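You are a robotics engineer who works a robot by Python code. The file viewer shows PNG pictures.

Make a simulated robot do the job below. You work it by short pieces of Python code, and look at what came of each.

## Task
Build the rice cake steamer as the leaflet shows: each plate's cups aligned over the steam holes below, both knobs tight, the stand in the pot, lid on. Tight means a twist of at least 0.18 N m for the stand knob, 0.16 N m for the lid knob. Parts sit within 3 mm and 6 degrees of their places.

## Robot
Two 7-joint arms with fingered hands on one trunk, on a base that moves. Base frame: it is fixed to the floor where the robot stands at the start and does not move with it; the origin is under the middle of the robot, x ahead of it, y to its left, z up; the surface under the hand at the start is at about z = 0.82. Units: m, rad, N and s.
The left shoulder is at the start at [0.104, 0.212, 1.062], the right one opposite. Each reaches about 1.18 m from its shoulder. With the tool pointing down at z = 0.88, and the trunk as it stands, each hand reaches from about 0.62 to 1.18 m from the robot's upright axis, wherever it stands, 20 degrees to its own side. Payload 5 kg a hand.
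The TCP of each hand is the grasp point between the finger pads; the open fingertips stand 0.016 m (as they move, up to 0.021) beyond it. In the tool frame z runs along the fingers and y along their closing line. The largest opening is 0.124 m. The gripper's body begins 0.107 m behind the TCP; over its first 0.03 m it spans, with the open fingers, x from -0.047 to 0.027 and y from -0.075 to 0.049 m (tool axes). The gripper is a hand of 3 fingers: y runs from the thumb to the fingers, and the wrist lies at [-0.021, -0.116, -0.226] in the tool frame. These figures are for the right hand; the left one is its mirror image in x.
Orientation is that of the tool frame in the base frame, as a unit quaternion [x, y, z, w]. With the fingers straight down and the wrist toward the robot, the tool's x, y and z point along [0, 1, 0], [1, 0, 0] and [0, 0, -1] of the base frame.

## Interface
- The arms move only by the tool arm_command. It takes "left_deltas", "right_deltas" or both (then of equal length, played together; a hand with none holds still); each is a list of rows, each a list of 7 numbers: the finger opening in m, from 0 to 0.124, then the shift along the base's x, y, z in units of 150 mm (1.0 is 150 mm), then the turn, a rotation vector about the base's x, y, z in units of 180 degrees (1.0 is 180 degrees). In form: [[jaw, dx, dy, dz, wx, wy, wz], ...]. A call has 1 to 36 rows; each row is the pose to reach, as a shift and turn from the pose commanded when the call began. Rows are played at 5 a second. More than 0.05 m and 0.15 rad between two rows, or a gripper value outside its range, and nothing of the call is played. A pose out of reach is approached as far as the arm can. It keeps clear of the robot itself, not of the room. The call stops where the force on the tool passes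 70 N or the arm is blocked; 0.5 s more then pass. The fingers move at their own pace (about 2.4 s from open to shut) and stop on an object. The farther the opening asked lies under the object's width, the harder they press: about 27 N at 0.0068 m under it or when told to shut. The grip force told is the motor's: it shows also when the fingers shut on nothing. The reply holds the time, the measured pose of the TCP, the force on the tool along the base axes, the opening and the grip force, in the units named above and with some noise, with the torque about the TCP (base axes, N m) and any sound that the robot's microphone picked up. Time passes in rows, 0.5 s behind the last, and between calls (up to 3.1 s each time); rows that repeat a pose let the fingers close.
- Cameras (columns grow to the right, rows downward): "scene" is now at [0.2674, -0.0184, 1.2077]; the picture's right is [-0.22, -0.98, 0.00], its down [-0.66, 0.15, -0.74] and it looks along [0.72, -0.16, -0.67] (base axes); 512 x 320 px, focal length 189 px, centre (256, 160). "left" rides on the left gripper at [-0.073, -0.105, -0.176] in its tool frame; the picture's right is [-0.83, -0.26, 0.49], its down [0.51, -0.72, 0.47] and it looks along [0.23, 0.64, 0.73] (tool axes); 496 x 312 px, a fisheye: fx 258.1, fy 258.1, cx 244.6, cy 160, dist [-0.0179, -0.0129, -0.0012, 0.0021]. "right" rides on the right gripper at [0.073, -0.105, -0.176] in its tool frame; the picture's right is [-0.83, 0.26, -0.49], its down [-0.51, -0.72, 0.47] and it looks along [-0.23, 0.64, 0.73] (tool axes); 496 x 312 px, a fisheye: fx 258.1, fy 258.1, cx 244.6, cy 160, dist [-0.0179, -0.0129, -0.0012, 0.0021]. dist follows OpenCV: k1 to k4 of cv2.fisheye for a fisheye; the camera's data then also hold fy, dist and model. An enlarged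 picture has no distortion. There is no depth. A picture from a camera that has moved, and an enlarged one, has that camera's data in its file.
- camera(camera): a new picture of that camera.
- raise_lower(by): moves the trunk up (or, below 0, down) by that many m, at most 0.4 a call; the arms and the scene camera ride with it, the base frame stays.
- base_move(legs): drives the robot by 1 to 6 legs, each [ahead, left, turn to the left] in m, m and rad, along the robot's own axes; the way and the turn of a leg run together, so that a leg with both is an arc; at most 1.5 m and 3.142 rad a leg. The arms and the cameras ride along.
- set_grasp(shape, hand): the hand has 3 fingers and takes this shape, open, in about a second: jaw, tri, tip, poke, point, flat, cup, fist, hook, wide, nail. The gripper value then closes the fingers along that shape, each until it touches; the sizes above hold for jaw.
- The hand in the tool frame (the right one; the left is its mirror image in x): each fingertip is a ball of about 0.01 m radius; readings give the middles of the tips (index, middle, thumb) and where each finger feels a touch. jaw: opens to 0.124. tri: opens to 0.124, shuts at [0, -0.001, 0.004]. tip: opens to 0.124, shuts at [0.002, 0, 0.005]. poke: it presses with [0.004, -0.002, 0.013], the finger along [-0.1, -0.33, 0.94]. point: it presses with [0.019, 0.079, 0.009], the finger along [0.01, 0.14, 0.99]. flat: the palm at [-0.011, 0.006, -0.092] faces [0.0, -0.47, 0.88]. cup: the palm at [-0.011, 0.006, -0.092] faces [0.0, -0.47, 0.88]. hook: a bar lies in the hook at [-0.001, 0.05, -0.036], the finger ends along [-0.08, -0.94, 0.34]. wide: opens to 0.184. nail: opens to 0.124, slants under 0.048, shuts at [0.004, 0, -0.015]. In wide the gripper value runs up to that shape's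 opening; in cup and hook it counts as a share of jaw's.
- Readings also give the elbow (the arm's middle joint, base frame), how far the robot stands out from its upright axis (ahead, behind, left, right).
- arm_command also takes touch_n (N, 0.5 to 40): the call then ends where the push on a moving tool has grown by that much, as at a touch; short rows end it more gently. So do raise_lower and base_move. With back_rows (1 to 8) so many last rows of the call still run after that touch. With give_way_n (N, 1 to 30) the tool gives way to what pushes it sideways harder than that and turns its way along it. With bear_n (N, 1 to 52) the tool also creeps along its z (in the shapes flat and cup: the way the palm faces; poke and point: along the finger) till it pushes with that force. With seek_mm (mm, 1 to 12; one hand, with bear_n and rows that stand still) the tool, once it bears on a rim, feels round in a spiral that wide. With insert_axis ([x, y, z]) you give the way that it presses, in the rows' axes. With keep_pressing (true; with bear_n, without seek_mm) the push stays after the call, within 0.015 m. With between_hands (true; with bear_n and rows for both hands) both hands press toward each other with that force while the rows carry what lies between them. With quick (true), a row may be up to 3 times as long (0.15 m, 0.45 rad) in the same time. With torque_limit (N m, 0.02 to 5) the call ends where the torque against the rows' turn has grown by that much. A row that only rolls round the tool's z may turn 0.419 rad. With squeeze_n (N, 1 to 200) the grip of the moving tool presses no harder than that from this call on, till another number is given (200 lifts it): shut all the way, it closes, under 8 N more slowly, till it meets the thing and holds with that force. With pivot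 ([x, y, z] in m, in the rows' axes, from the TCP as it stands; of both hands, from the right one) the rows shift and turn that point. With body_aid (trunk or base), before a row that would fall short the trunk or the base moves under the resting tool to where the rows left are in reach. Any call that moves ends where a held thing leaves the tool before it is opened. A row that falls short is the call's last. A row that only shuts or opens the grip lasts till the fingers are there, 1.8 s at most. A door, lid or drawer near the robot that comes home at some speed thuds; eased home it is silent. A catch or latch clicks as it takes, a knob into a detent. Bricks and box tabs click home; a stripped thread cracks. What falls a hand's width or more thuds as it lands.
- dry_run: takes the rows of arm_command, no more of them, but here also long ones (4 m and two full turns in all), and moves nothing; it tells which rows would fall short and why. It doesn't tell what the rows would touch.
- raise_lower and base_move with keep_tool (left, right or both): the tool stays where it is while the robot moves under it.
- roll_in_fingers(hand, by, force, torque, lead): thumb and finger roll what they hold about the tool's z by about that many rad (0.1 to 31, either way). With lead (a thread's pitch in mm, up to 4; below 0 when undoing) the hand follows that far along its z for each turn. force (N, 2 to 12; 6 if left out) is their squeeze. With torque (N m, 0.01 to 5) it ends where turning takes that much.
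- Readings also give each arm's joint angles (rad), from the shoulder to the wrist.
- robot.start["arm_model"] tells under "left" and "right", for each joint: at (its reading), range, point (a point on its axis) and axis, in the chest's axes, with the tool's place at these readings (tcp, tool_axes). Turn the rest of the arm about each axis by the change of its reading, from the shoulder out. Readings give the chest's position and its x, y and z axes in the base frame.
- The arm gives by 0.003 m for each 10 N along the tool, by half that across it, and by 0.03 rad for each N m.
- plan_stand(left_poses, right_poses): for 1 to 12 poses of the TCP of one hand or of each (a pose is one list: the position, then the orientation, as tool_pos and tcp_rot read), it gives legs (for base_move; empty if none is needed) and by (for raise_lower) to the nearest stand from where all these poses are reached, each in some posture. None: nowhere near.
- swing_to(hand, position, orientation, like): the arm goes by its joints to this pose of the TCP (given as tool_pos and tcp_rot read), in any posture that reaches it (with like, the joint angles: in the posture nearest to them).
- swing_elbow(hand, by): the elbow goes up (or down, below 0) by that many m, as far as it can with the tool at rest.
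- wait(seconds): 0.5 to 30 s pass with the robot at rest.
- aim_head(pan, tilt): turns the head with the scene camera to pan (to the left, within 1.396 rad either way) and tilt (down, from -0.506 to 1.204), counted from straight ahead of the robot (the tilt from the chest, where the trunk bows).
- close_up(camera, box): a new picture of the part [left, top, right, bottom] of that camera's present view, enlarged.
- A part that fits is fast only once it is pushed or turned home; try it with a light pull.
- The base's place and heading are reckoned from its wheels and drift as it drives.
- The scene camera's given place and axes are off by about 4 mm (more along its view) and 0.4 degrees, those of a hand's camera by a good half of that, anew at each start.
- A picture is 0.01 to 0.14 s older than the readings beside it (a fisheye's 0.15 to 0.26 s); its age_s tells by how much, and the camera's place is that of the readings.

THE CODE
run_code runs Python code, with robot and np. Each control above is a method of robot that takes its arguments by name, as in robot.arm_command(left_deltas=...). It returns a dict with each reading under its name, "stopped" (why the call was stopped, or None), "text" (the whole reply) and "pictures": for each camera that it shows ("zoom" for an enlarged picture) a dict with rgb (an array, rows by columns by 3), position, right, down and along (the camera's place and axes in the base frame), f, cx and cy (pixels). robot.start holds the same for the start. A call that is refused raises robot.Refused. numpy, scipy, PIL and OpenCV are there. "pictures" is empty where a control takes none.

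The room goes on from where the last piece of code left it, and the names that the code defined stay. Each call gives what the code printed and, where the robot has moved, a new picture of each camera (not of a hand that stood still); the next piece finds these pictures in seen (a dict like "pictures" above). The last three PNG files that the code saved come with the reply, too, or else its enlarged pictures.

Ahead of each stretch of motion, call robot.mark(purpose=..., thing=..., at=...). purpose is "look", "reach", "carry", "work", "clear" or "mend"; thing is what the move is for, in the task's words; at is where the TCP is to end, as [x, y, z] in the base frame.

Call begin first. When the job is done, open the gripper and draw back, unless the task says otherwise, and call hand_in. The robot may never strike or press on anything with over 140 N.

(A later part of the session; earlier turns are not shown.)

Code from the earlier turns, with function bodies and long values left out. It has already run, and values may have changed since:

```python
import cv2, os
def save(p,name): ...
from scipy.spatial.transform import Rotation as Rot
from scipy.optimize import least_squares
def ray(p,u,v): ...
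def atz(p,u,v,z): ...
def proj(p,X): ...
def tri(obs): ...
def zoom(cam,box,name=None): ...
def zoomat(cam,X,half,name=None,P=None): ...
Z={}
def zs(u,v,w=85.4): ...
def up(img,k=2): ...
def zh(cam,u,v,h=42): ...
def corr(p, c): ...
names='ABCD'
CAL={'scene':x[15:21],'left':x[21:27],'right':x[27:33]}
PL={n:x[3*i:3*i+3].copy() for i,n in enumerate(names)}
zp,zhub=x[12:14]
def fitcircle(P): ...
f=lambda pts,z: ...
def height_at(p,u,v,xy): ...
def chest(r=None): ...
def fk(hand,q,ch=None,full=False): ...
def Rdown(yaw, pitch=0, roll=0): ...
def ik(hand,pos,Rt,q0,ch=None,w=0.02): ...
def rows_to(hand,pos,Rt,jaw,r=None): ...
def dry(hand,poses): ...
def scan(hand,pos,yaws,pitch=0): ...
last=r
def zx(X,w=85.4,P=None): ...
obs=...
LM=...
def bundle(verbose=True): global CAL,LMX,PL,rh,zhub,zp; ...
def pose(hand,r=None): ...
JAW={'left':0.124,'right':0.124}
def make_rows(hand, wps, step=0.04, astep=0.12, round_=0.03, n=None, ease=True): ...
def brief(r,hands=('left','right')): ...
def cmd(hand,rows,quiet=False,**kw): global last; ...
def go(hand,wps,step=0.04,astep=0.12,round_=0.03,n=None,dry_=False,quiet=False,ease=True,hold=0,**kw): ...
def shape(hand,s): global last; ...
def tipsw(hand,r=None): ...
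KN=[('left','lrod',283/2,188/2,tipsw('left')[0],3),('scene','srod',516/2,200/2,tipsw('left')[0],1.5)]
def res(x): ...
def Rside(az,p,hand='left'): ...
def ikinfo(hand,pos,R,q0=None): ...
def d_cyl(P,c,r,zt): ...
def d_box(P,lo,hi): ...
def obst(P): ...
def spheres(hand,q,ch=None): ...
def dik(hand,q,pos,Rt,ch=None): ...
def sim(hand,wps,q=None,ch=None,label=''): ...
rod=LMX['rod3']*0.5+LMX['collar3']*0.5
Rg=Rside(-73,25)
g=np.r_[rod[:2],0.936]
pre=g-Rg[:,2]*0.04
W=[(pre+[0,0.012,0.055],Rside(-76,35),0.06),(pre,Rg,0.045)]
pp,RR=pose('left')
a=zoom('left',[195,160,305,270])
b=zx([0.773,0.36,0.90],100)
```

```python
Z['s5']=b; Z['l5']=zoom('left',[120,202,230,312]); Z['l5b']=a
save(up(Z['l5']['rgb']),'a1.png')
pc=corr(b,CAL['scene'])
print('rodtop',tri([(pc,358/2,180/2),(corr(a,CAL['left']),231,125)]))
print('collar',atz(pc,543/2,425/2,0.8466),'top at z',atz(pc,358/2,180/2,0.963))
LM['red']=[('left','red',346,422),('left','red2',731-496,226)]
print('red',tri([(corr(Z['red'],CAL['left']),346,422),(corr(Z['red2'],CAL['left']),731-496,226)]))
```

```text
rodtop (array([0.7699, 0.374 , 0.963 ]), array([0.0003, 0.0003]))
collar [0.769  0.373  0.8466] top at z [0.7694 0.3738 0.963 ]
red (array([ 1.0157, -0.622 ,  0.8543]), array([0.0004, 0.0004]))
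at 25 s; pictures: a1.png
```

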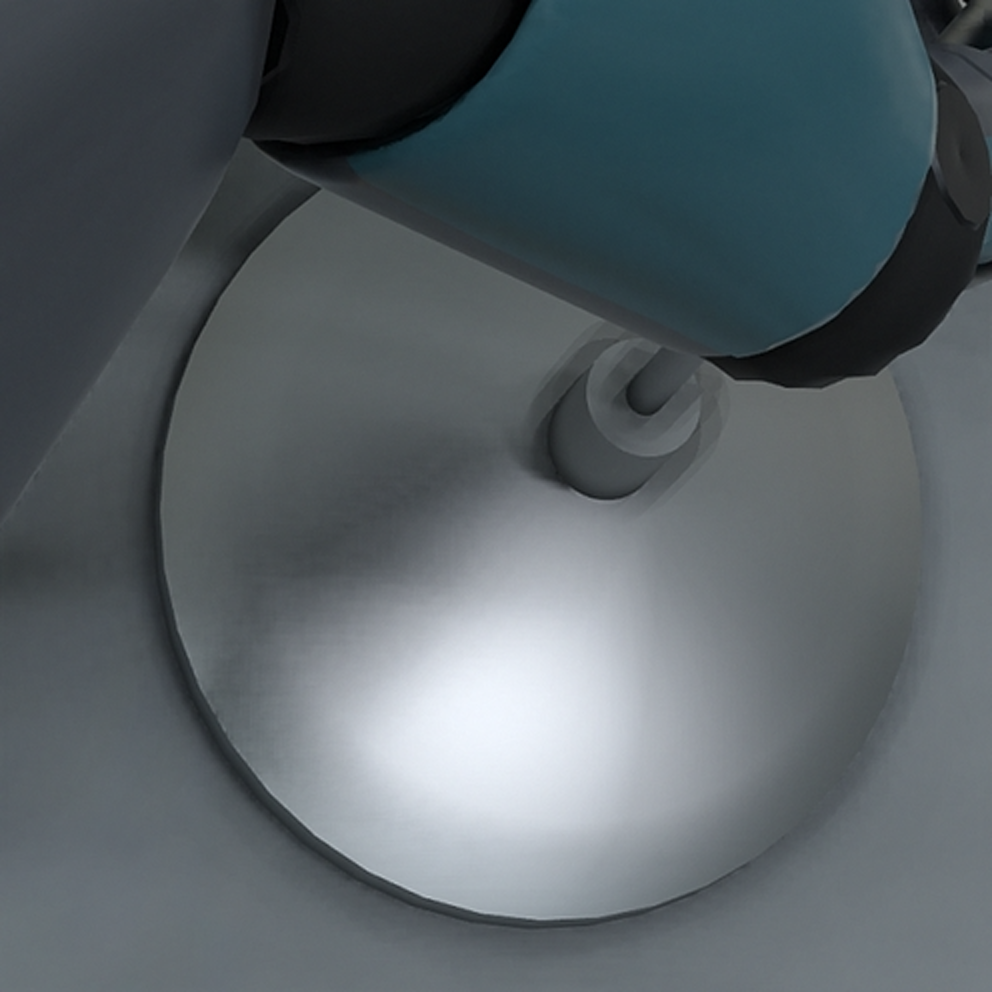

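```python
ST=np.array([0.7695,0.3738])
def chest_at(dx,dy,psi):
    cp,cR=chest(); Rz=Rot.from_euler('z',psi,degrees=True).as_matrix(); return Rz@cp+[dx,dy,0],Rz@cR
TH={n:np.degrees(PL[n][2])%120 for n in names}
for st in [(0,0,0),(0,0.0,12),(0,0.12,0)]:
    ch=chest_at(*st); print('=== base',st)
    yp=35
    q=None
    for n,y in [('D',-40),('C',-15),('A',33),('B',30)]:
        P=PL[n][:2]
        q=sim('right',[([*P,1.0],Rdown(y)),([*P,0.85],Rdown(y)),([*P,1.02],Rdown(y)),([*ST,1.02],Rdown(yp)),([*ST,0.87],Rdown(yp)),([*ST,1.0],Rdown(yp))],q=q,ch=ch,label=n)
```

```text
4 j3 elbow [ 0.4  -0.51  1.03] q [ 1.51  0.74 -0.84  2.37 -2.13  1.63 -2.4 ] {'glass': 0.057}
A [0.77  0.374 1.02 ] err 0.0000 dq 0.11 margin 0.19 j3 elbow [ 0.53 -0.1   1.1 ] q [ 1.81 -0.17 -1.11  1.24 -2.39  1.41 -2.53] {}
A [0.77  0.374 0.87 ] err 0.0000 dq 0.03 margin 0.24 j1 elbow [ 0.51 -0.11  1.03] q [ 1.65 -0.15 -1.22  1.21 -2.5   1.24 -2.51] {'box': 0.056}
A [0.77  0.374 1.   ] err 0.0000 dq 0.03 margin 0.24 j1 elbow [ 0.53 -0.1   1.09] q [ 1.79 -0.17 -1.13  1.24 -2.41  1.39 -2.52] {}
B [ 0.744 -0.074  1.   ] err 0.0000 dq 0.08 margin 0.30 j1 elbow [ 0.43 -0.49  1.04] q [ 1.58  0.67 -0.89  1.94 -2.16  1.46 -2.65] {}
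B [ 0.744 -0.074  0.85 ] err 0.0000 dq 0.04 margin 0.33 j6 elbow [ 0.39 -0.49  0.98] q [ 1.39  0.68 -0.97  1.89 -2.33  1.25 -2.67] {}
B [ 0.744 -0.074  1.02 ] err 0.0000 dq 0.04 margin 0.34 j6 elbow [ 0.44 -0.48  1.05] q [ 1.6   0.66 -0.88  1.94 -2.14  1.48 -2.65] {}
B [0.77  0.374 1.02 ] err 0.0000 dq 0.08 margin 0.23 j1 elbow [ 0.53 -0.1   1.11] q [ 1.82 -0.17 -1.12  1.24 -2.39  1.4  -2.52] {}
B [0.77  0.374 0.87 ] err 0.0000 dq 0.03 margin 0.24 j1 elbow [ 0.51 -0.11  1.03] q [ 1.65 -0.14 -1.23  1.21 -2.49  1.23 -2.5 ] {'box': 0.056}
B [0.77  0.374 1.   ] err 0.0000 dq 0.03 margin 0.24 j1 elbow [ 0.53 -0.1   1.09] q [ 1.79 -0.16 -1.14  1.24 -2.4   1.38 -2.52] {}
=== base (0, 0.0, 12)
D [ 0.599 -0.443  1.   ] err 0.0000 dq 0.11 margin 0.17 j3 elbow [ 0.16 -0.65  1.33] q [ 1.14  1.89 -0.76  2.35 -2.12  1.3  -1.51] {}
D [ 0.599 -0.443  0.85 ] err 0.0000 dq 0.06 margin 0.17 j3 elbow [ 0.21 -0.66  1.27] q [ 1.01  1.75 -0.96  2.29 -2.46  1.21 -1.31] {'tray': 0.054}
D [ 0.599 -0.443  1.02 ] err 0.0000 dq 0.07 margin 0.17 j3 elbow [ 0.16 -0.65  1.34] q [ 1.16  1.91 -0.72  2.34 -2.08  1.32 -1.53] {}
D [0.77  0.374 1.02 ] err 0.0000 dq 0.12 margin 0.05 j5 elbow [ 0.57 -0.1   1.08] q [ 1.76  0.08 -1.04  1.42 -2.42  1.5  -2.46] {}
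D [0.77  0.374 0.87 ] err 0.0000 dq 0.03 margin 0.32 j4 elbow [ 0.55 -0.12  1.  ] q [ 1.6   0.11 -1.13  1.39 -2.54  1.32 -2.44] {'box': 0.056}
D [0.77  0.374 1.   ] err 0.0000 dq 0.03 margin 0.34 j4 elbow [ 0.57 -0.11  1.07] q [ 1.74  0.09 -1.05  1.42 -2.44  1.48 -2.46] {}
C [ 0.935 -0.209  1.   ] err 0.0000 dq 0.05 margin 0.39 j5 elbow [ 0.49 -0.46  1.07] q [ 1.58  0.84 -0.78  1.58 -2.46  1.58 -2.23] {'leaf': 0.012}
C [ 0.935 -0.209  0.85 ] err 0.0000 dq 0.04 margin 0.31 j4 elbow [ 0.46 -0.46  1.02] q [ 1.4   0.83 -0.83  1.54 -2.55  1.37 -2.16] {}
C [ 0.935 -0.209  1.02 ] err 0.0000 dq 0.04 margin 0.33 j4 elbow [ 0.5  -0.46  1.08] q [ 1.61  0.83 -0.78  1.58 -2.45  1.6  -2.25] {}
C [0.77  0.374 1.02 ] err 0.0000 dq 0.05 margin 0.36 j5 elbow [ 0.57 -0.1   1.08] q [ 1.76  0.08 -1.04  1.42 -2.42  1.5  -2.46] {'leaf': 0.02}
C [0.77  0.374 0.87 ] err 0.0000 dq 0.03 margin 0.32 j4 elbow [ 0.55 -0.12  1.  ] q [ 1.6   0.11 -1.13  1.39 -2.54  1.32 -2.44] {'box': 0.056}
C [0.77  0.374 1.   ] err 0.0000 dq 0.03 margin 0.34 j4 elbow [ 0.57 -0.11  1.07] q [ 1.74  0.09 -1.05  1.42 -2.44  1.47 -2.46] {}
A [ 0.569 -0.054  1.   ] err 0.0000 dq 0.10 margin 0.03 j3 elbow [ 0.41 -0.54  1.06] q [ 1.35  1.03 -0.7   2.48 -2.13  1.54 -2.33] {}
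A [ 0.569 -0.054  0.85 ] err 0.0000 dq 0.06 margin 0.03 j3 elbow [ 0.36 -0.55  1.01] q [ 1.08  1.06 -0.84  2.42 -2.46  1.3  -2.34] {'glass': 0.055}
A [ 0.569 -0.054  1.02 ] err 0.0000 dq 0.06 margin 0.03 j3 elbow [ 0.42 -0.53  1.06] q [ 1.39  1.02 -0.68  2.48 -2.08  1.58 -2.33] {'glass': 0.057}
A [0.77  0.374 1.02 ] err 0.0000 dq 0.10 margin 0.08 j3 elbow [ 0.57 -0.11  1.08] q [ 1.77  0.09 -1.05  1.42 -2.42  1.49 -2.46] {}
A [0.77  0.374 0.87 ] err 0.0000 dq 0.03 margin 0.33 j4 elbow [ 0.55 -0.12  1.01] q [ 1.61  0.11 -1.13  1.39 -2.53  1.32 -2.44] {'box': 0.056}
A [0.77  0.374 1.   ] err 0.0000 dq 0.03 margin 0.35 j4 elbow [ 0.57 -0.11  1.07] q [ 1.74  0.09 -1.06  1.42 -2.43  1.47 -2.45] {}
B [ 0.744 -0.074  1.   ] err 0.0000 dq 0.07 margin 0.42 j6 elbow [ 0.45 -0.51  1.06] q [ 1.45  0.95 -0.75  2.06 -2.12  1.43 -2.58] {}
B [ 0.744 -0.074  0.85 ] err 0.0000 dq 0.04 margin 0.42 j6 elbow [ 0.41 -0.51  1.01] q [ 1.24  0.96 -0.83  2.01 -2.31  1.2  -2.58] {}
B [ 0.744 -0.074  1.02 ] err 0.0000 dq 0.04 margin 0.42 j6 elbow [ 0.45 -0.5   1.07] q [ 1.48  0.94 -0.74  2.06 -2.1   1.46 -2.58] {}
B [0.77  0.374 1.02 ] err 0.0000 dq 0.07 margin 0.44 j5 elbow [ 0.57 -0.11  1.08] q [ 1.77  0.09 -1.05  1.42 -2.41  1.49 -2.45] {}
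B [0.77  0.374 0.87 ] err 0.0000 dq 0.03 margin 0.33 j4 elbow [ 0.55 -0.12  1.01] q [ 1.61  0.11 -1.14  1.39 -2.53  1.31 -2.43] {'box': 0.056}
B [0.77  0.374 1.   ] err 0.0000 dq 0.03 margin 0.35 j4 elbow [ 0.57 -0.11  1.07] q [ 1.75  0.09 -1.06  1.42 -2.43  1.47 -2.45] {}
=== base (0, 0.12, 0)
D [ 0.599 -0.443  1.   ] err 0.0000 dq 0.10 margin 0.34 j3 elbow [ 0.09 -0.57  1.24] q [ 1.08  1.64 -0.58  2.12 -2.14  1.33 -1.84] {}
D [ 0.599 -0.443  0.85 ] err 0.0000 dq 0.04 margin 0.39 j3 elbow [ 0.11 -0.57  1.2 ] q [ 0.94  1.56 -0.74  2.08 -2.4   1.16 -1.68] {'tray': 0.054}
D [ 0.599 -0.443  1.02 ] err 0.0000 dq 0.05 margin 0.39 j3 elbow [ 0.09 -0.57  1.24] q [ 1.1   1.64 -0.55  2.12 -2.11  1.36 -1.86] {}
D [0.77  0.374 1.02 ] err 0.0000 dq 0.07 margin 0.20 j5 elbow [ 0.53 -0.09  1.07] q [ 1.73  0.05 -1.04  1.51 -2.37  1.49 -2.56] {}
D [0.77  0.374 0.87 ] err 0.0000 dq 0.03 margin 0.37 j4 elbow [ 0.5  -0.1   0.99] q [ 1.57  0.08 -1.14  1.48 -2.49  1.31 -2.56] {'glass': 0.05, 'box': 0.056}
D [0.77  0.374 1.   ] err 0.0000 dq 0.03 margin 0.39 j4 elbow [ 0.53 -0.09  1.05] q [ 1.71  0.06 -1.06  1.51 -2.38  1.47 -2.56] {}
C [ 0.935 -0.209  1.   ] err 0.0000 dq 0.04 margin 0.42 j4 elbow [ 0.44 -0.37  1.07] q [ 1.65  0.68 -0.81  1.41 -2.44  1.47 -2.44] {'leaf': 0.012}
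C [ 0.935 -0.209  0.85 ] err 0.0000 dq 0.04 margin 0.34 j4 elbow [ 0.41 -0.37  1.01] q [ 1.48  0.67 -0.85  1.36 -2.53  1.27 -2.39] {}
C [ 0.935 -0.209  1.02 ] err 0.0000 dq 0.04 margin 0.35 j4 elbow [ 0.44 -0.37  1.08] q [ 1.67  0.68 -0.8   1.4  -2.43  1.5  -2.44] {}
C [0.77  0.374 1.02 ] err 0.0000 dq 0.04 margin 0.43 j4 elbow [ 0.53 -0.09  1.07] q [ 1.73  0.05 -1.04  1.51 -2.37  1.49 -2.56] {'leaf': 0.02}
C [0.77  0.374 0.87 ] err 0.0000 dq 0.03 margin 0.37 j4 elbow [ 0.5  -0.1   0.99] q [ 1.57  0.08 -1.14  1.48 -2.49  1.31 -2.56] {'glass': 0.05, 'box': 0.056}
C [0.77  0.374 1.   ] err 0.0000 dq 0.03 margin 0.39 j4 elbow [ 0.53 -0.09  1.06] q [ 1.71  0.06 -1.06  1.51 -2.38  1.47 -2.56] {}
A [ 0.569 -0.054  1.   ] err 0.0000 dq 0.08 margin 0.13 j3 elbow [ 0.29 -0.49  1.05] q [ 1.33  1.04 -0.67  2.38 -2.01  1.43 -2.61] {}
A [ 0.569 -0.054  0.85 ] err 0.0000 dq 0.05 margin 0.13 j3 elbow [ 0.24 -0.5   1.01] q [ 1.07  1.05 -0.78  2.33 -2.29  1.18 -2.64] {'glass': 0.055}
A [ 0.569 -0.054  1.02 ] err 0.0000 dq 0.06 margin 0.13 j3 elbow [ 0.3  -0.49  1.06] q [ 1.37  1.03 -0.65  2.38 -1.97  1.46 -2.6 ] {'glass': 0.057}
A [0.77  0.374 1.02 ] err 0.0000 dq 0.08 margin 0.16 j3 elbow [ 0.53 -0.09  1.07] q [ 1.74  0.05 -1.05  1.51 -2.36  1.48 -2.55] {}
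A [0.77  0.374 0.87 ] err 0.0000 dq 0.03 margin 0.38 j4 elbow [ 0.5  -0.1   0.99] q [ 1.58  0.08 -1.15  1.48 -2.48  1.31 -2.55] {'glass': 0.052, 'box': 0.056}
A [0.77  0.374 1.   ] err 0.0000 dq 0.03 margin 0.40 j4 elbow [ 0.53 -0.09  1.06] q [ 1.72  0.06 -1.07  1.51 -2.38  1.46 -2.55] {}
B [ 0.744 -0.074  1.   ] err 0.0000 dq 0.06 margin 0.18 j6 elbow [ 0.37 -0.44  1.05] q [ 1.49  0.86 -0.76  1.94 -2.04  1.39 -2.82] {}
B [ 0.744 -0.074  0.85 ] err 0.0000 dq 0.04 margin 0.15 j6 elbow [ 0.33 -0.44  0.99] q [ 1.29  0.86 -0.83  1.9  -2.19  1.17 -2.85] {}
B [ 0.744 -0.074  1.02 ] err 0.0000 dq 0.04 margin 0.16 j6 elbow [ 0.37 -0.44  1.06] q [ 1.52  0.85 -0.75  1.94 -2.02  1.42 -2.82] {}
B [0.77  0.374 1.02 ] err 0.0000 dq 0.06 margin 0.22 j6 elbow [ 0.54 -0.09  1.07] q [ 1.75  0.06 -1.06  1.51 -2.35  1.48 -2.55] {}
B [0.77  0.374 0.87 ] err 0.0000 dq 0.03 margin 0.38 j4 elbow [ 0.51 -0.1   1.  ] q [ 1.58  0.09 -1.16  1.48 -2.48  1.3  -2.55] {'glass': 0.054, 'box': 0.056}
B [0.77  0.374 1.   ] err 0.0000 dq 0.03 margin 0.41 j4 elbow [ 0.53 -0.09  1.06] q [ 1.72  0.06 -1.07  1.51 -2.37  1.46 -2.55] {}
at 25 s; pictures: none, as the robot has not moved
```

```python
kn=LMX['knob3']
robot.mark(purpose='clear',thing='stand',at=[0.775,0.385,1.0])
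p0,Rc=pose('left')
r=cmd('left',[[0.06,0,0,0,0,0,0]],quiet=True)
robot.mark(purpose='reach',thing='black stand knob',at=[0.8515,0.432,0.838])
Rk=Rdown(-3)
W=[(p0+[0,0.012,0.075],Rside(-75,32),0.06),([0.835,0.44,0.99],Rside(-88,78),0.055),([kn[0],kn[1]-0.004,0.945],Rk,0.05),([kn[0],kn[1]-0.004,0.885],Rk,0.05)]
sim('left',W)
go('left',W,dry_=True)
r=go('left',W,astep=0.1,step=0.03,round_=0.015)
```

```text
[0.772 0.372 1.008] err 0.0002 dq 0.14 margin 0.34 j6 elbow [0.19 0.67 1.16] q [ 1.52  1.38 -1.15  1.79 -1.23  0.38 -2.45] {}
 [0.835 0.44  0.99 ] err 0.0000 dq 0.09 margin 0.38 j6 elbow [0.3  0.64 1.17] q [ 1.82  1.16 -1.23  1.56 -1.79  1.   -2.63] {}
 [0.852 0.432 0.945] err 0.0000 dq 0.06 margin 0.33 j6 elbow [0.32 0.62 1.16] q [ 1.82  1.09 -1.29  1.55 -1.97  1.02 -2.67] {'leaf': 0.058}
 [0.852 0.432 0.885] err 0.0000 dq 0.04 margin 0.34 j6 elbow [0.32 0.62 1.14] q [ 1.75  1.08 -1.32  1.53 -2.01  0.93 -2.65] {'box': 0.053, 'leaf': 0.047}
15 rows: every row is in reach
left fingertips at the last pose, as now bent (base frame): [[0.891, 0.421, 0.88], [0.893, 0.445, 0.88], [0.812, 0.434, 0.881]]
t 30.0 stopped: None
left [0.854  0.431  0.8849] yaw/tilts [-3.2 -0.1 -0.5] F [-0.2, -0.2, -0.8] T [-0.01, 0.02, -0.02] w 0.0501 g 0.1
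   tips [[-0.0085, 0.0346, 0.0046], [0.0155, 0.0356, 0.0051], [0.0004, -0.0357, 0.0034]] q [1.731, 1.072, -1.299, 1.531, -2.014, 0.932, -2.656] elbow [0.3243, 0.6167, 1.1365]
  > left joints allow a turn about the tool's z of: [0.175, -3.142]
at 30 s; pictures: scene, left
```

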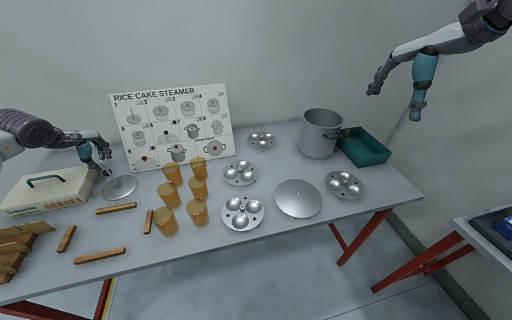

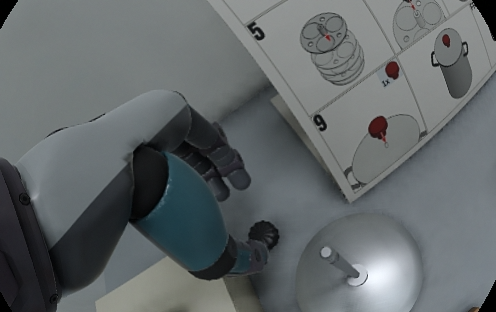

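```python
Z['l6']=zoom('left',[234,205,294,265]); Z['l6r']=zoom('left',[305,225,385,305]); Z['s6']=zx([0.80,0.40,0.90],100)
save(np.hstack([Z['l6']['rgb'],Z['l6r']['rgb']]),'a1.png'); save(up(Z['s6']['rgb']),'a2.png')
print(proj(corr(Z['l6'],CAL['left']),kn),proj(corr(Z['l6r'],CAL['left']),[[*ST,0.963],[*ST,0.8466]])+[496,0],proj(corr(Z['s6'],CAL['scene']),[[*ST,0.963],kn])*2)
```

```text
[[215.7688 220.9966]] [[616.8829 148.6449]
 [776.8457 276.5758]] [[461.8712 217.4864]
 [543.0669 342.7715]]
at 30 s; pictures: a1.png, a2.png
```

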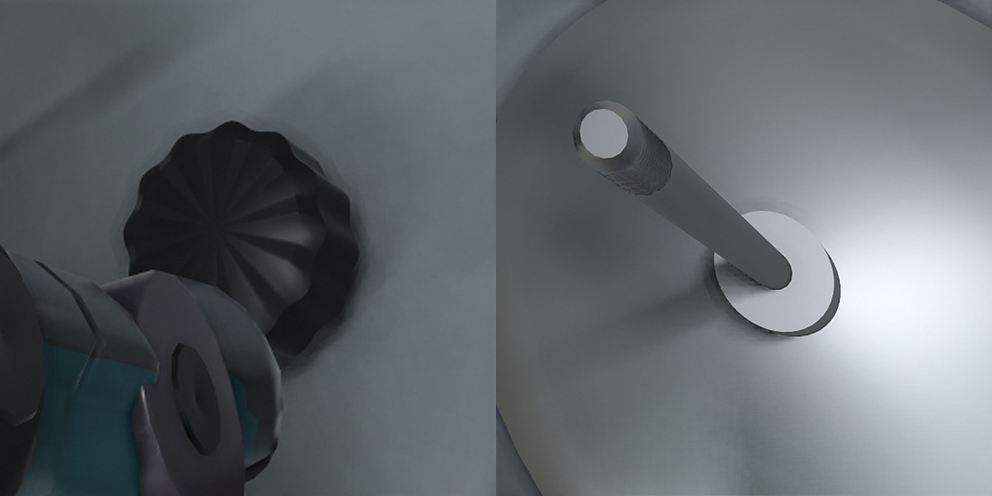

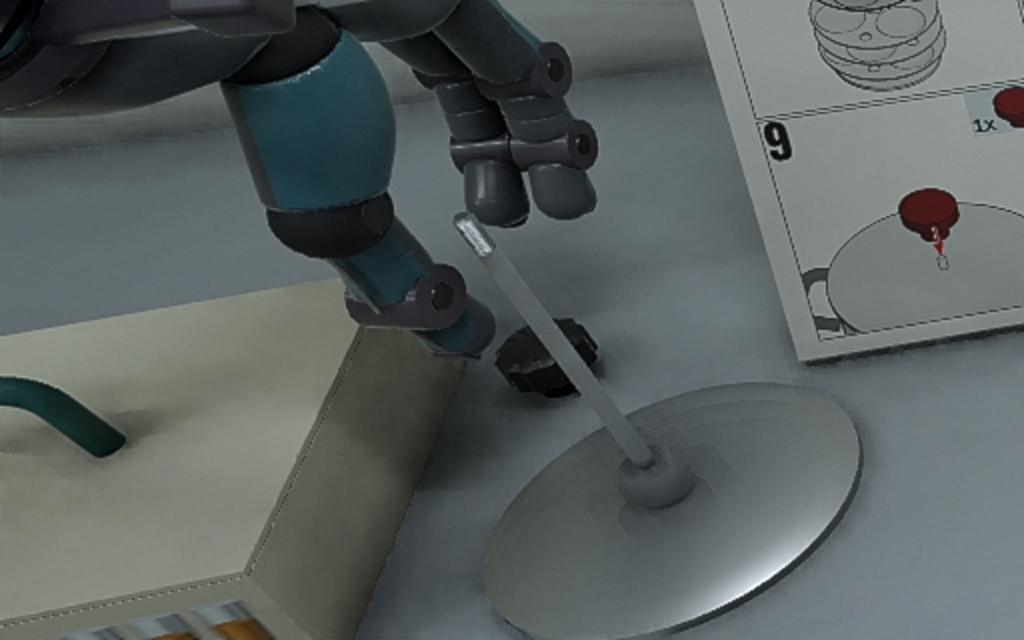

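```python
LM['rod5']=[('scene','s5',358/2,180/2),('left','l5b',231,125),('left','l6r',604-496,133),('scene','s6',462/2,218/2)]
LM['collar5']=[('scene','s5',543/2,425/2),('left','l6r',776-496,271),('left','l5',644/2,397/2),('scene','s6',646/2,461/2)]
LM['knob3']+=[('left','l6',216,226)]
LM['rod3']+=[('left','l4',315,181)]
bundle()
kn=LMX['knob3']
pc=corr(Z['l6'],CAL['left'])
print(fitcircle([atz(pc,u,v,kn[2]-0.0015) for u,v in [(124,236),(137,185),(178,143),(233,122),(285,137),(314,170)]]))
```

```text
rms 0.7247354176130727 4.3285031472389335
A [ 0.5704 -0.0531] 99.5 [0.0009 0.0006]
B [ 0.7452 -0.073 ] 36.7 [0.0009 0.0005]
C [ 0.9369 -0.2078] 110.9 [0.0011 0.0006]
D [ 0.6011 -0.4422] 26.1 [0.0012 0.0008]
zp,zhub,rh [0.8287 0.853  0.05  ] [0.0007 0.0007 0.0001]
[[-0.0006  0.0019 -0.004   0.0006  0.0032 -0.006 ]
 [ 0.0024 -0.0004  0.0003  0.0012 -0.0028 -0.0008]
 [-0.0003 -0.0033  0.0045  0.0047 -0.0011  0.0017]]
rod [0.9648 0.4655 0.9623] [0.0009 0.0006 0.0007]
leafc [0.8437 0.3523 0.8155] [0.0035 0.0021 0.0027]
boxb [0.8639 0.4765 0.8204] [0.0031 0.0024 0.0023]
boxt [0.8644 0.4768 0.872 ] [0.0032 0.0025 0.002 ]
stud [ 0.5854 -0.2528  0.8485] [0.0011 0.0007 0.0009]
trayc [ 0.6684 -0.5518  0.8221] [0.0027 0.003  0.0025]
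collar [0.9651 0.4651 0.8461] [0.0009 0.0005 0.0008]
rod3 [0.7755 0.3621 0.9626] [0.0008 0.0003 0.0004]
collar3 [0.7739 0.3615 0.8458] [0.001  0.0006 0.0012]
knob3 [0.8515 0.4372 0.8373] [0.0011 0.0007 0.0014]
boxb2 [0.721  0.4651 0.8195] [0.0009 0.0008 0.0012]
red [ 1.0216 -0.6261  0.8497] [0.0019 0.0022 0.0018]
rod5 [0.7704 0.3741 0.9627] [0.0008 0.0003 0.0004]
collar5 [0.7703 0.3738 0.8454] [0.0008 0.0003 0.0006]
(array([0.8507, 0.4373]), np.float64(0.015142156622749503), np.float64(0.00029265265732969503))
at 30 s; pictures: none, as the robot has not moved
```

```python
tg=np.r_[0.851,0.4371,0.8372]-Rk@np.array([0.0035,-0.001,0])
r=go('left',[(tg+[0,0,0.012],Rk,0.045)],step=0.015,quiet=True)
r=go('left',[(tg,Rk,0.045)],step=0.006,ease=False,touch_n=4)
r=cmd('left',[[0.0,0,0,0,0,0,0]]*2,squeeze_n=9)
a=zoom('left',[205,165,295,255]); b=zx([0.85,0.437,0.85])
save(a,'a1.png'); save(up(b['rgb']),'a2.png')
```

```text
t 32.4 stopped: None
left [0.8512 0.4336 0.8378] yaw/tilts [-2.6  0.2  0.1] F [-0.8, 0.8, 0.5] T [0.0, 0.01, 0.01] w 0.0454 g 0.0
   tips [[-0.0078, 0.0323, 0.0045], [0.0159, 0.0333, 0.0055], [0.0001, -0.0328, 0.0038]] q [1.676, 1.058, -1.312, 1.506, -2.059, 0.88, -2.634] elbow [0.3242, 0.6105, 1.12]
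  > left joints allow a turn about the tool's z of: [0.175, -3.142]
t 34.2 stopped: None
left [0.851  0.4339 0.8378] yaw/tilts [-2.6  0.2  0.2] F [0.7, 0.3, -0.3] T [0.01, 0.03, 0.01] w 0.0222 g 5.8
   tips [[-0.0078, 0.019, 0.0053], [0.0158, 0.02, 0.0044], [-0.0002, -0.0224, 0.0033]] q [1.676, 1.058, -1.312, 1.506, -2.059, 0.88, -2.634] elbow [0.3242, 0.6105, 1.12]
  > left_mean force: [-0.16, -0.03, -0.07]
  > left_touch: [[-0.006, 0.0128, 0.004], [0.0108, 0.013, 0.0042], [0.0007, -0.0131, 0.0025]]
  > right_mean force: [-0.15, 0.12, -0.02]
  > left joints allow a turn about the tool's z of: [0.175, -3.142]
at 34 s; pictures: scene, left, a1.png, a2.png
```

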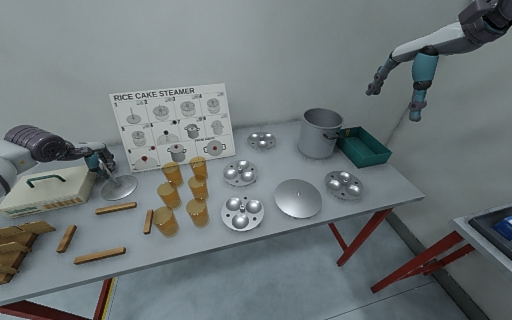

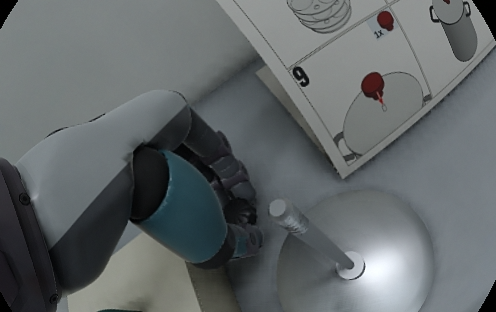

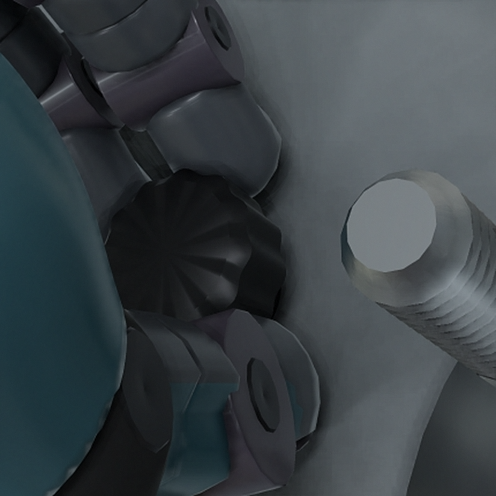

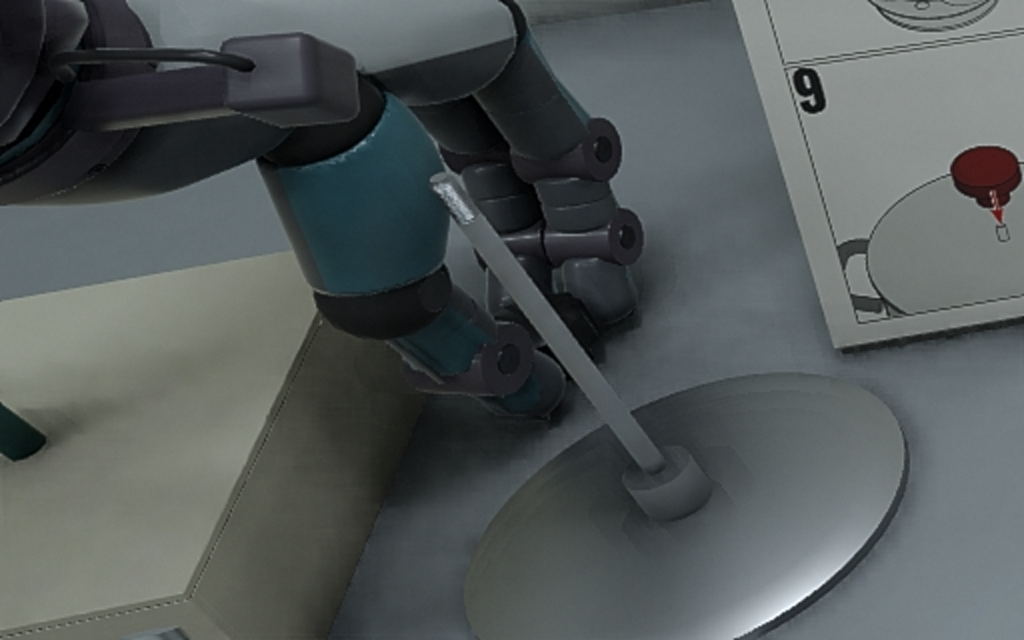

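```python
def go2(WL,WR,dry_=False,kl={},kr={},**kw):
    global last
    n=max(len(make_rows('left',WL,**kl)),len(make_rows('right',WR,**kr)))
    L=make_rows('left',WL,n=n,**kl); R=make_rows('right',WR,n=n,**kr)
    if dry_: print(n,robot.dry_run(left_deltas=L,right_deltas=R)['text']); return
    r=robot.arm_command(left_deltas=L,right_deltas=R,**kw); last=r; JAW['left']=L[-1][0]; JAW['right']=R[-1][0]; brief(r); return r
KN_T=last['left_touch']; kn_pick=pose('left')
YP=33; YAW={'A':24,'B':21.2,'C':-24.6,'D':-49.4}
HOFF=np.array([-0.0035,0,0])
def gpos(n,z): return np.r_[PL[n][:2],z]-Rdown(YAW[n])@HOFF
p0,_=pose('left')
WL=[(p0+[0,0,0.10],Rk,0.0),([0.83,0.50,1.0],Rdown(3)),([0.75,0.61,1.0],Rdown(12))]
WR=[(gpos('D',0.97),Rdown(YAW['D']),0.05),(gpos('D',0.89),Rdown(YAW['D']),0.045)]
sim('left',WL); sim('right',WR)
go2(WL,WR,dry_=True)
robot.mark(purpose='reach',thing='first plate',at=[float(v) for v in gpos('D',0.85)])
r=go2(WL,WR,kl=dict(step=0.028,round_=0.025))
```

```text
[0.851 0.434 0.938] err 0.0000 dq 0.04 margin 0.33 j6 elbow [0.32 0.62 1.15] q [ 1.79  1.08 -1.27  1.55 -1.98  1.02 -2.68] {'box': 0.034, 'leaf': 0.049}
 [0.83 0.5  1.  ] err 0.0000 dq 0.02 margin 0.33 j6 elbow [0.29 0.64 1.18] q [ 1.85  1.17 -1.23  1.56 -1.94  1.11 -2.67] {}
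 [0.75 0.61 1.  ] err 0.0000 dq 0.05 margin 0.34 j6 elbow [0.2  0.68 1.19] q [ 1.81  1.39 -1.23  1.64 -1.92  1.07 -2.63] {}
 [ 0.604 -0.44   0.97 ] err 0.0001 dq 0.12 margin 0.19 j5 elbow [ 0.2  -0.66  1.11] q [ 1.16  1.28 -0.58  2.25 -2.36  1.82 -1.6 ] {}
 [ 0.604 -0.44   0.89 ] err 0.0000 dq 0.04 margin 0.23 j5 elbow [ 0.18 -0.66  1.09] q [ 1.04  1.27 -0.65  2.22 -2.48  1.7  -1.54] {}
12 every row is in reach
left fingertips at the last pose, as now bent (base frame): [[0.77, 0.606, 0.995], [0.766, 0.63, 0.995], [0.728, 0.606, 0.997]]
right fingertips at the last pose, as now bent (base frame): [[0.657, -0.488, 0.886], [0.639, -0.505, 0.885], [0.557, -0.385, 0.888]]
t 37.5 stopped: None
left [0.7487 0.6096 0.9985] yaw/tilts [11.9  0.3 -0. ] F [-0.4, 0.0, 0.2] T [0.0, 0.01, 0.0] w 0.0213 g 5.8
   tips [[-0.0078, 0.019, 0.0053], [0.0158, 0.02, 0.0044], [-0.0003, -0.0211, 0.0038]] q [1.789, 1.388, -1.206, 1.635, -1.915, 1.08, -2.635] elbow [0.1973, 0.6761, 1.19]
right [ 0.603  -0.4394  0.8884] yaw/tilts [-49.5  -0.1  -0.1] F [-0.2, -0.1, 0.7] T [0.01, -0.03, -0.03] w 0.0458 g 0.1
   tips [[0.0077, 0.0301, 0.0048], [-0.015, 0.0329, 0.0053], [0.0003, -0.0341, 0.0024]] q [1.033, 1.269, -0.639, 2.229, -2.485, 1.702, -1.538] elbow [0.1838, -0.6633, 1.0849]
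  > left_touch: [[-0.0051, 0.013, 0.0032], [0.0116, 0.0128, 0.0044], [0.0017, -0.013, 0.0017]]
  > left joints allow a turn about the tool's z of: [0.175, -5.76]
  > right joints allow a turn about the tool's z of: [4.712, -1.222]
at 38 s; pictures: scene, right, left
```

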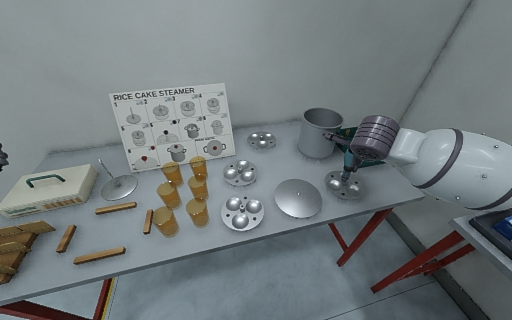

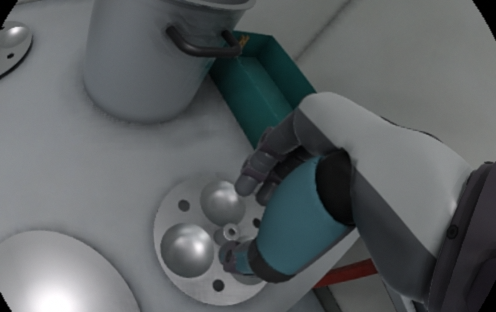

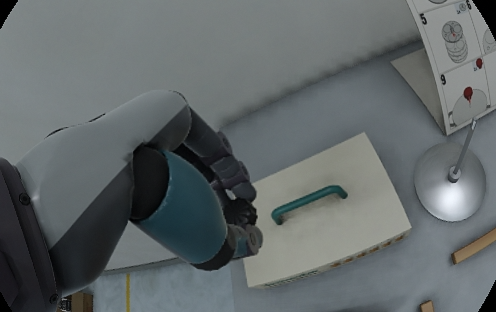

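```python
def plate_pts(x,y,th,z):
    return np.array([[x,y,z+0.0243]]+[[x+0.05*np.cos(th+j*2*np.pi/3),y+0.05*np.sin(th+j*2*np.pi/3),z] for j in range(3)])
def circle(c,r,n=60,R=np.eye(3)):
    t=np.linspace(0,2*np.pi,n); return np.array(c)+np.c_[r*np.cos(t),r*np.sin(t),0*t]@R.T
def overlay(p,curves,pts=(),k=2,col=(255,0,0)):
    img=up(p['rgb'],k).copy()
    for c in curves:
        for u,v in proj(p,c)*k:
            if 0<=u<img.shape[1] and 0<=v<img.shape[0]: cv2.circle(img,(int(u),int(v)),1,col,-1)
    if len(pts):
        for u,v in proj(p,np.array(pts))*k: cv2.drawMarker(img,(int(u),int(v)),(0,255,0),cv2.MARKER_CROSS,8,1)
    return img
def plate_curves(x,y,th,z):
    P=plate_pts(x,y,th,z)
    return [circle([x,y,z],0.0703,90),circle(P[0],0.009,24),circle(P[0],0.00375,12)]+[circle(q,0.0065,16) for q in P[1:]]
Z['rD2']=zoom('right',[160,175,285,300])
pc=corr(Z['rD2'],CAL['right']); save(overlay(pc,plate_curves(*PL['D'],zp)),'a1.png'); print(proj(pc,plate_pts(*PL['D'],zp))*2)
Z['l7']=zoom('left',[430,105,496,185]); save(Z['l7'],'a2.png'); print(proj(corr(Z['l7'],CAL['left']),[LMX['rod5'],LMX['collar5']]))
```

```text
[[586.0366 381.5733]
 [256.5014 203.2743]
 [480.4085 806.5065]
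 [760.8296 321.6246]]
[[288.5421 163.2284]
 [141.0382 362.7015]]
at 38 s; pictures: a1.png, a2.png
```

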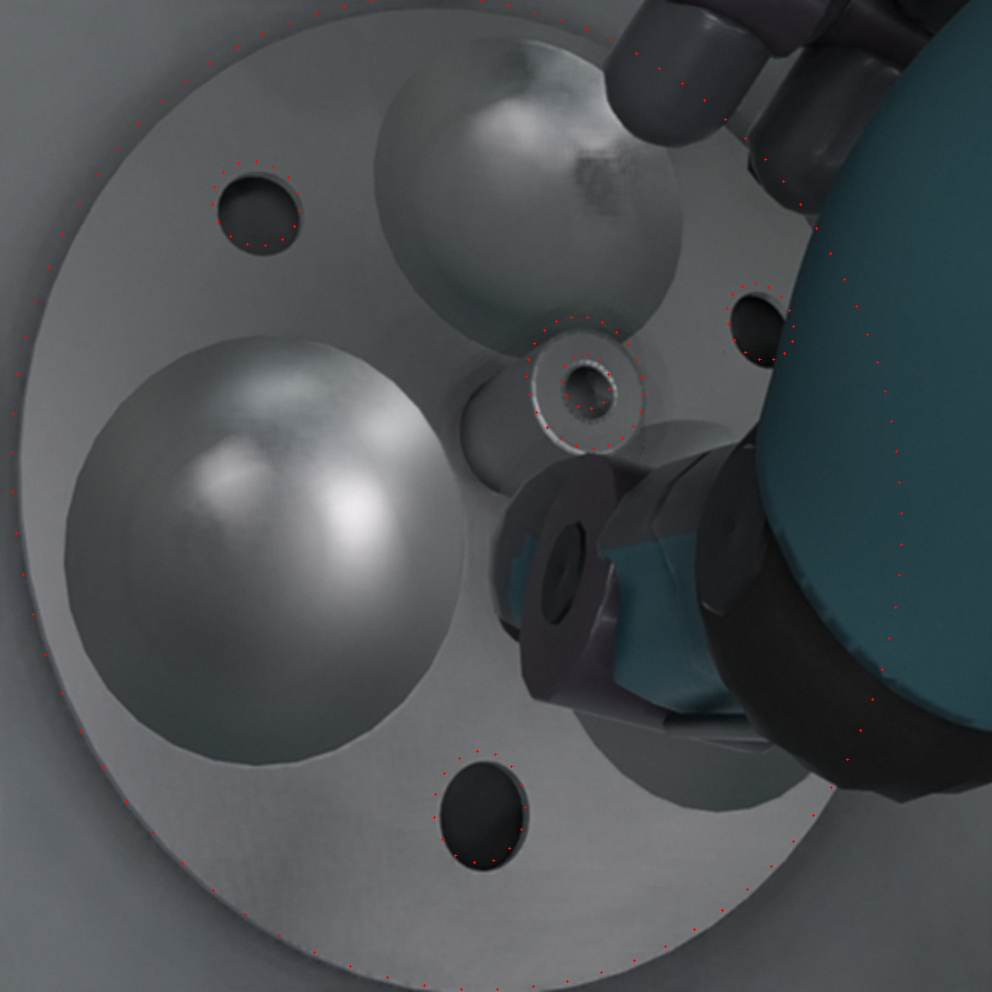

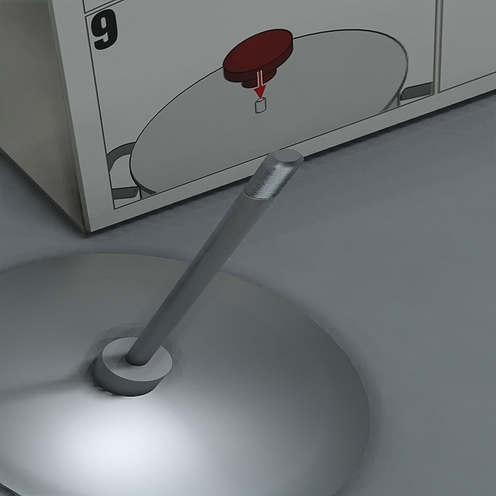

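```python
obs+=[('right','rD2','D',(590,390),[(260,214),(485,816),(761,330)],2)]
LM['rod5']+=[('left','l7',286,156)]; LM['collar5']+=[('left','l7',137,359)]
def bundle(verbose=True,show=None):
    global CAL,PL,zp,zhub,LMX,rh
    ks=list(LM); O=[]
    gid={}
    def G(c,k):
        key=(c,)+tuple(np.round(Z[k]['position'],3)); return gid.setdefault(key,len(gid))
    for c,k,n,hub,holes,s in obs:
        i=names.index(n); O.append((c,k,G(c,k),('hub',i),np.array(hub)/s,0.7))
        uv=proj(corr(Z[k],CAL[c]),plate_pts(*PL[n],zp)[1:])
        for h in holes: O.append((c,k,G(c,k),('hole',i,int(np.argmin(((uv-np.array(h)/s)**2).sum(1)))),np.array(h)/s,0.7))
    for i,n in enumerate(ks):
        for c,k,u,v in LM[n]: O.append((c,k,G(c,k),('lm',i),np.array([u,v]),1.0))
    for c,k,u,v,X,s in KN: O.append((c,k,G(c,k),('kn',X),np.array([u,v]),s))
    l0=np.concatenate([tri([(corr(Z[k],CAL[c]),u,v) for c,k,u,v in LM[n]])[0] for n in ks]); nl=len(l0); ng=len(gid)
    x0=np.r_[np.concatenate([PL[n] for n in names]),zp,zhub,0.05,CAL['scene'],CAL['left'],CAL['right'],l0,np.zeros(6*ng)]
    sg=np.concatenate([[.0004]*3+[.0015 if key[0]!='scene' else .0005]*3 for key in gid])
    def rr(x):
        cam={'scene':x[15:21],'left':x[21:27],'right':x[27:33]}; out=[]; cache={}; nu=x[33+nl:]
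        for c,k,g_,w,uv,s in O:
            if k not in cache: cache[k]=corr(Z[k],cam[c]+nu[6*g_:6*g_+6])
            if w[0]=='hub': X=[x[3*w[1]],x[3*w[1]+1],x[13]]
            elif w[0]=='hole':
                a=x[3*w[1]+2]+w[2]*2*np.pi/3; X=[x[3*w[1]]+x[14]*np.cos(a),x[3*w[1]+1]+x[14]*np.sin(a),x[12]]
            elif w[0]=='lm': X=x[33+3*w[1]:36+3*w[1]]
            else: X=w[1]
            out+=list((proj(cache[k],X)[0]-uv)/s)
        out+=list(cam['scene']/np.array([.003,.003,.005,.005,.005,.005]))
        for c in ['left','right']: out+=list(cam[c]/np.array([.002,.002,.003,.004,.004,.004]))
        return np.r_[out,nu/sg]
    s=least_squares(rr,x0,x_scale=0.001,max_nfev=6); x=s.x; sd=np.sqrt(np.diag(np.linalg.inv(s.jac.T@s.jac)))
    CAL={'scene':x[15:21],'left':x[21:27],'right':x[27:33]}; PL={n:x[3*i:3*i+3].copy() for i,n in enumerate(names)}; zp,zhub,rh=x[12:15]
    LMX={n:x[33+3*i:36+3*i].copy() for i,n in enumerate(ks)}
    if verbose:
        print('rms',np.sqrt(np.mean(s.fun**2)),np.abs(s.fun).max())
        for i,n in enumerate(names): print(n,x[3*i:3*i+2],round(np.degrees(x[3*i+2])%120,1),sd[3*i:3*i+2])
        print('zp,zhub,rh',x[12:15],sd[12:15]); print(x[15:33].reshape(3,6))
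        for i,n in enumerate(ks):
            if show is None or n in show: print(n,LMX[n],sd[33+3*i:36+3*i])
bundle(show=['rod5','collar5','stud','red','knob3'])
GZ=zhub-0.0035
r=go('right',[(gpos('D',GZ),Rdown(YAW['D']),0.036)],step=0.013)
r=cmd('right',[[0.0,0,0,0,0,0,0]]*2,squeeze_n=12)
Z['rDg']=zoom('right',[150,150,300,300]); pc=corr(Z['rDg'],CAL['right']); save(overlay(pc,plate_curves(*PL['D'],zp)),'a1.png')
```

```text
rms 0.444416793584923 1.546797408606958
A [ 0.5698 -0.0525] 99.4 [0.0008 0.0008]
B [ 0.7444 -0.0727] 36.5 [0.001  0.0006]
C [ 0.9356 -0.208 ] 110.8 [0.0012 0.0006]
D [ 0.5993 -0.4419] 26.1 [0.0009 0.0008]
zp,zhub,rh [0.828  0.8524 0.05  ] [0.0012 0.0011 0.0001]
[[-0.0011  0.0016 -0.005  -0.0012  0.0041 -0.0038]
 [ 0.0023 -0.0003  0.0012  0.0015 -0.0011  0.0016]
 [-0.001  -0.0031  0.0035  0.0028  0.0002  0.0027]]
stud [ 0.584  -0.2524  0.8481] [0.0009 0.0008 0.0013]
knob3 [0.8521 0.4372 0.8376] [0.0014 0.001  0.0019]
red [ 1.0172 -0.6243  0.8496] [0.0029 0.0047 0.0036]
rod5 [0.771  0.3743 0.963 ] [0.0009 0.0005 0.0006]
collar5 [0.771  0.3743 0.8457] [0.0009 0.0006 0.0009]
t 39.3 stopped: None
right [ 0.6041 -0.4417  0.8528] yaw/tilts [-49.5  -0.1  -0.1] F [0.2, 0.4, -0.2] T [0.0, 0.02, -0.02] w 0.0362 g 0.1
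   tips [[0.008, 0.0278, 0.0046], [-0.0161, 0.0283, 0.0051], [-0.0007, -0.0274, 0.0029]] q [0.986, 1.258, -0.672, 2.204, -2.541, 1.649, -1.515] elbow [0.1794, -0.6617, 1.0766]
  > left_touch: [[-0.0057, 0.0128, 0.0045], [0.0105, 0.0134, 0.0042], [0.0009, -0.0132, 0.0016]]
  > right joints allow a turn about the tool's z of: [4.712, -1.222]
t 41.6 stopped: None
right [ 0.6041 -0.4416  0.8528] yaw/tilts [-49.5  -0.1  -0.1] F [1.0, 0.8, 0.0] T [-0.01, 0.02, 0.02] w 0.0065 g 8.0
   tips [[0.0087, 0.006, 0.0045], [-0.0155, 0.012, 0.0045], [0.0016, -0.015, 0.0032]] q [0.988, 1.258, -0.672, 2.204, -2.541, 1.649, -1.515] elbow [0.1794, -0.6617, 1.0766]
  > left_mean force: [-0.04, 0.05, -0.2]
  > left_touch: [[-0.004, 0.0123, 0.0034], [0.0108, 0.0119, 0.0039], [0.0004, -0.0139, 0.0016]]
  > right_mean force: [0.24, -0.1, 0.15]
  > right_touch: [[0.0011, 0.003, 0.0038], [-0.0113, 0.0067, 0.0057], [-0.0024, -0.0085, 0.0027]]
  > right joints allow a turn about the tool's z of: [4.712, -1.222]
at 42 s; pictures: scene, right, a1.png
```

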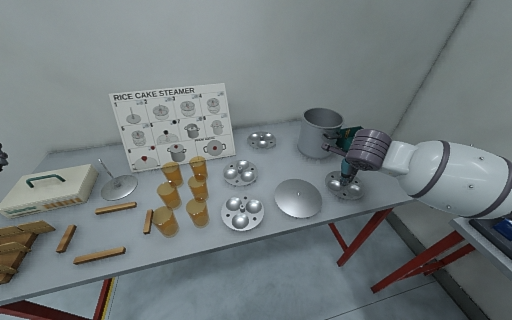

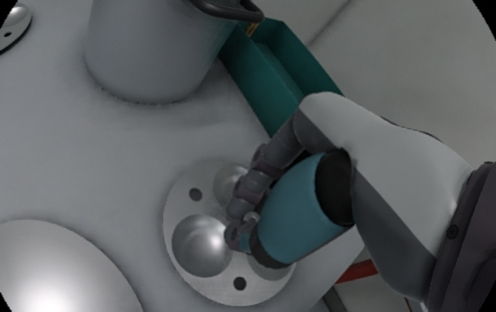

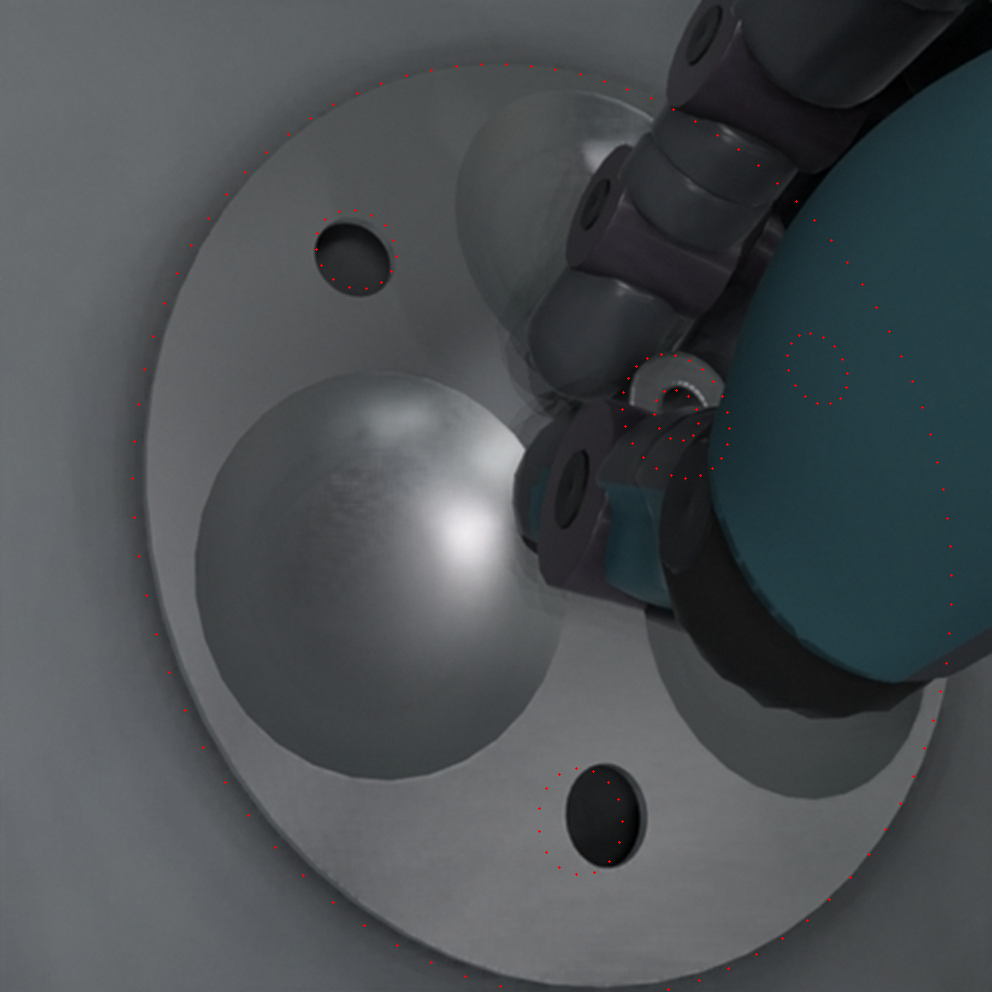

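```python
def hub_from_touch(hand,r=None,R=0.009):
    r=r or last; T=np.array(r[hand+'_touch'],float)[:,:2]
    s=least_squares(lambda c:np.linalg.norm(T-c,axis=1)-R,[0,0]).x
    return s,np.round(np.degrees(np.arctan2(*(T-s).T[::-1])))
print(last['right_touch'],hub_from_touch('right'))
pp,RR=pose('right'); c,_=hub_from_touch('right'); hubD=(pp+RR@np.r_[c,0])[:2]; print(hubD)
HOFF=np.array([-0.0015,0,0])
robot.mark(purpose='mend',thing='first plate',at=[float(v) for v in np.r_[hubD,0.848]])
r=cmd('right',[[0.026,0,0,0,0,0,0]],quiet=True)
tg=np.r_[hubD,zhub-0.004]-Rdown(YAW['D'])@HOFF; print(tg)
r=go('right',[(tg,Rdown(YAW['D']),0.026)],n=3,ease=False)
pp,RR=pose('right'); print('hub in tool',RR.T@(np.r_[hubD,zhub]-pp))
```

```text
[[0.0011, 0.003, 0.0038], [-0.0113, 0.0067, 0.0057], [-0.0024, -0.0085, 0.0027]] (array([-0.007, -0.001]), array([ 26., 119., -59.]))
[ 0.5982 -0.4454]
[ 0.5993 -0.4444  0.8484]
t 44.0 stopped: None
right [ 0.5979 -0.4424  0.8458] yaw/tilts [-49.4   0.   -0. ] F [1.3, -0.4, 1.5] T [0.01, 0.0, -0.04] w 0.0275 g 0.0
   tips [[0.0092, 0.0223, 0.0046], [-0.0151, 0.0235, 0.0042], [0.0003, -0.0238, 0.0037]] q [0.97, 1.271, -0.674, 2.211, -2.546, 1.632, -1.501] elbow [0.1762, -0.6627, 1.0801]
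  > left_touch: [[-0.0038, 0.0118, 0.0041], [0.0112, 0.0112, 0.0043], [0.0009, -0.014, 0.0019]]
  > right_touch: [[0.0135, 0.0237, 0.0157], -, [0.005, -0.0285, 0.0162]]
  > right joints allow a turn about the tool's z of: [4.712, -1.222]
hub in tool [-0.0018  0.0024 -0.0066]
at 44 s; pictures: scene, right
```

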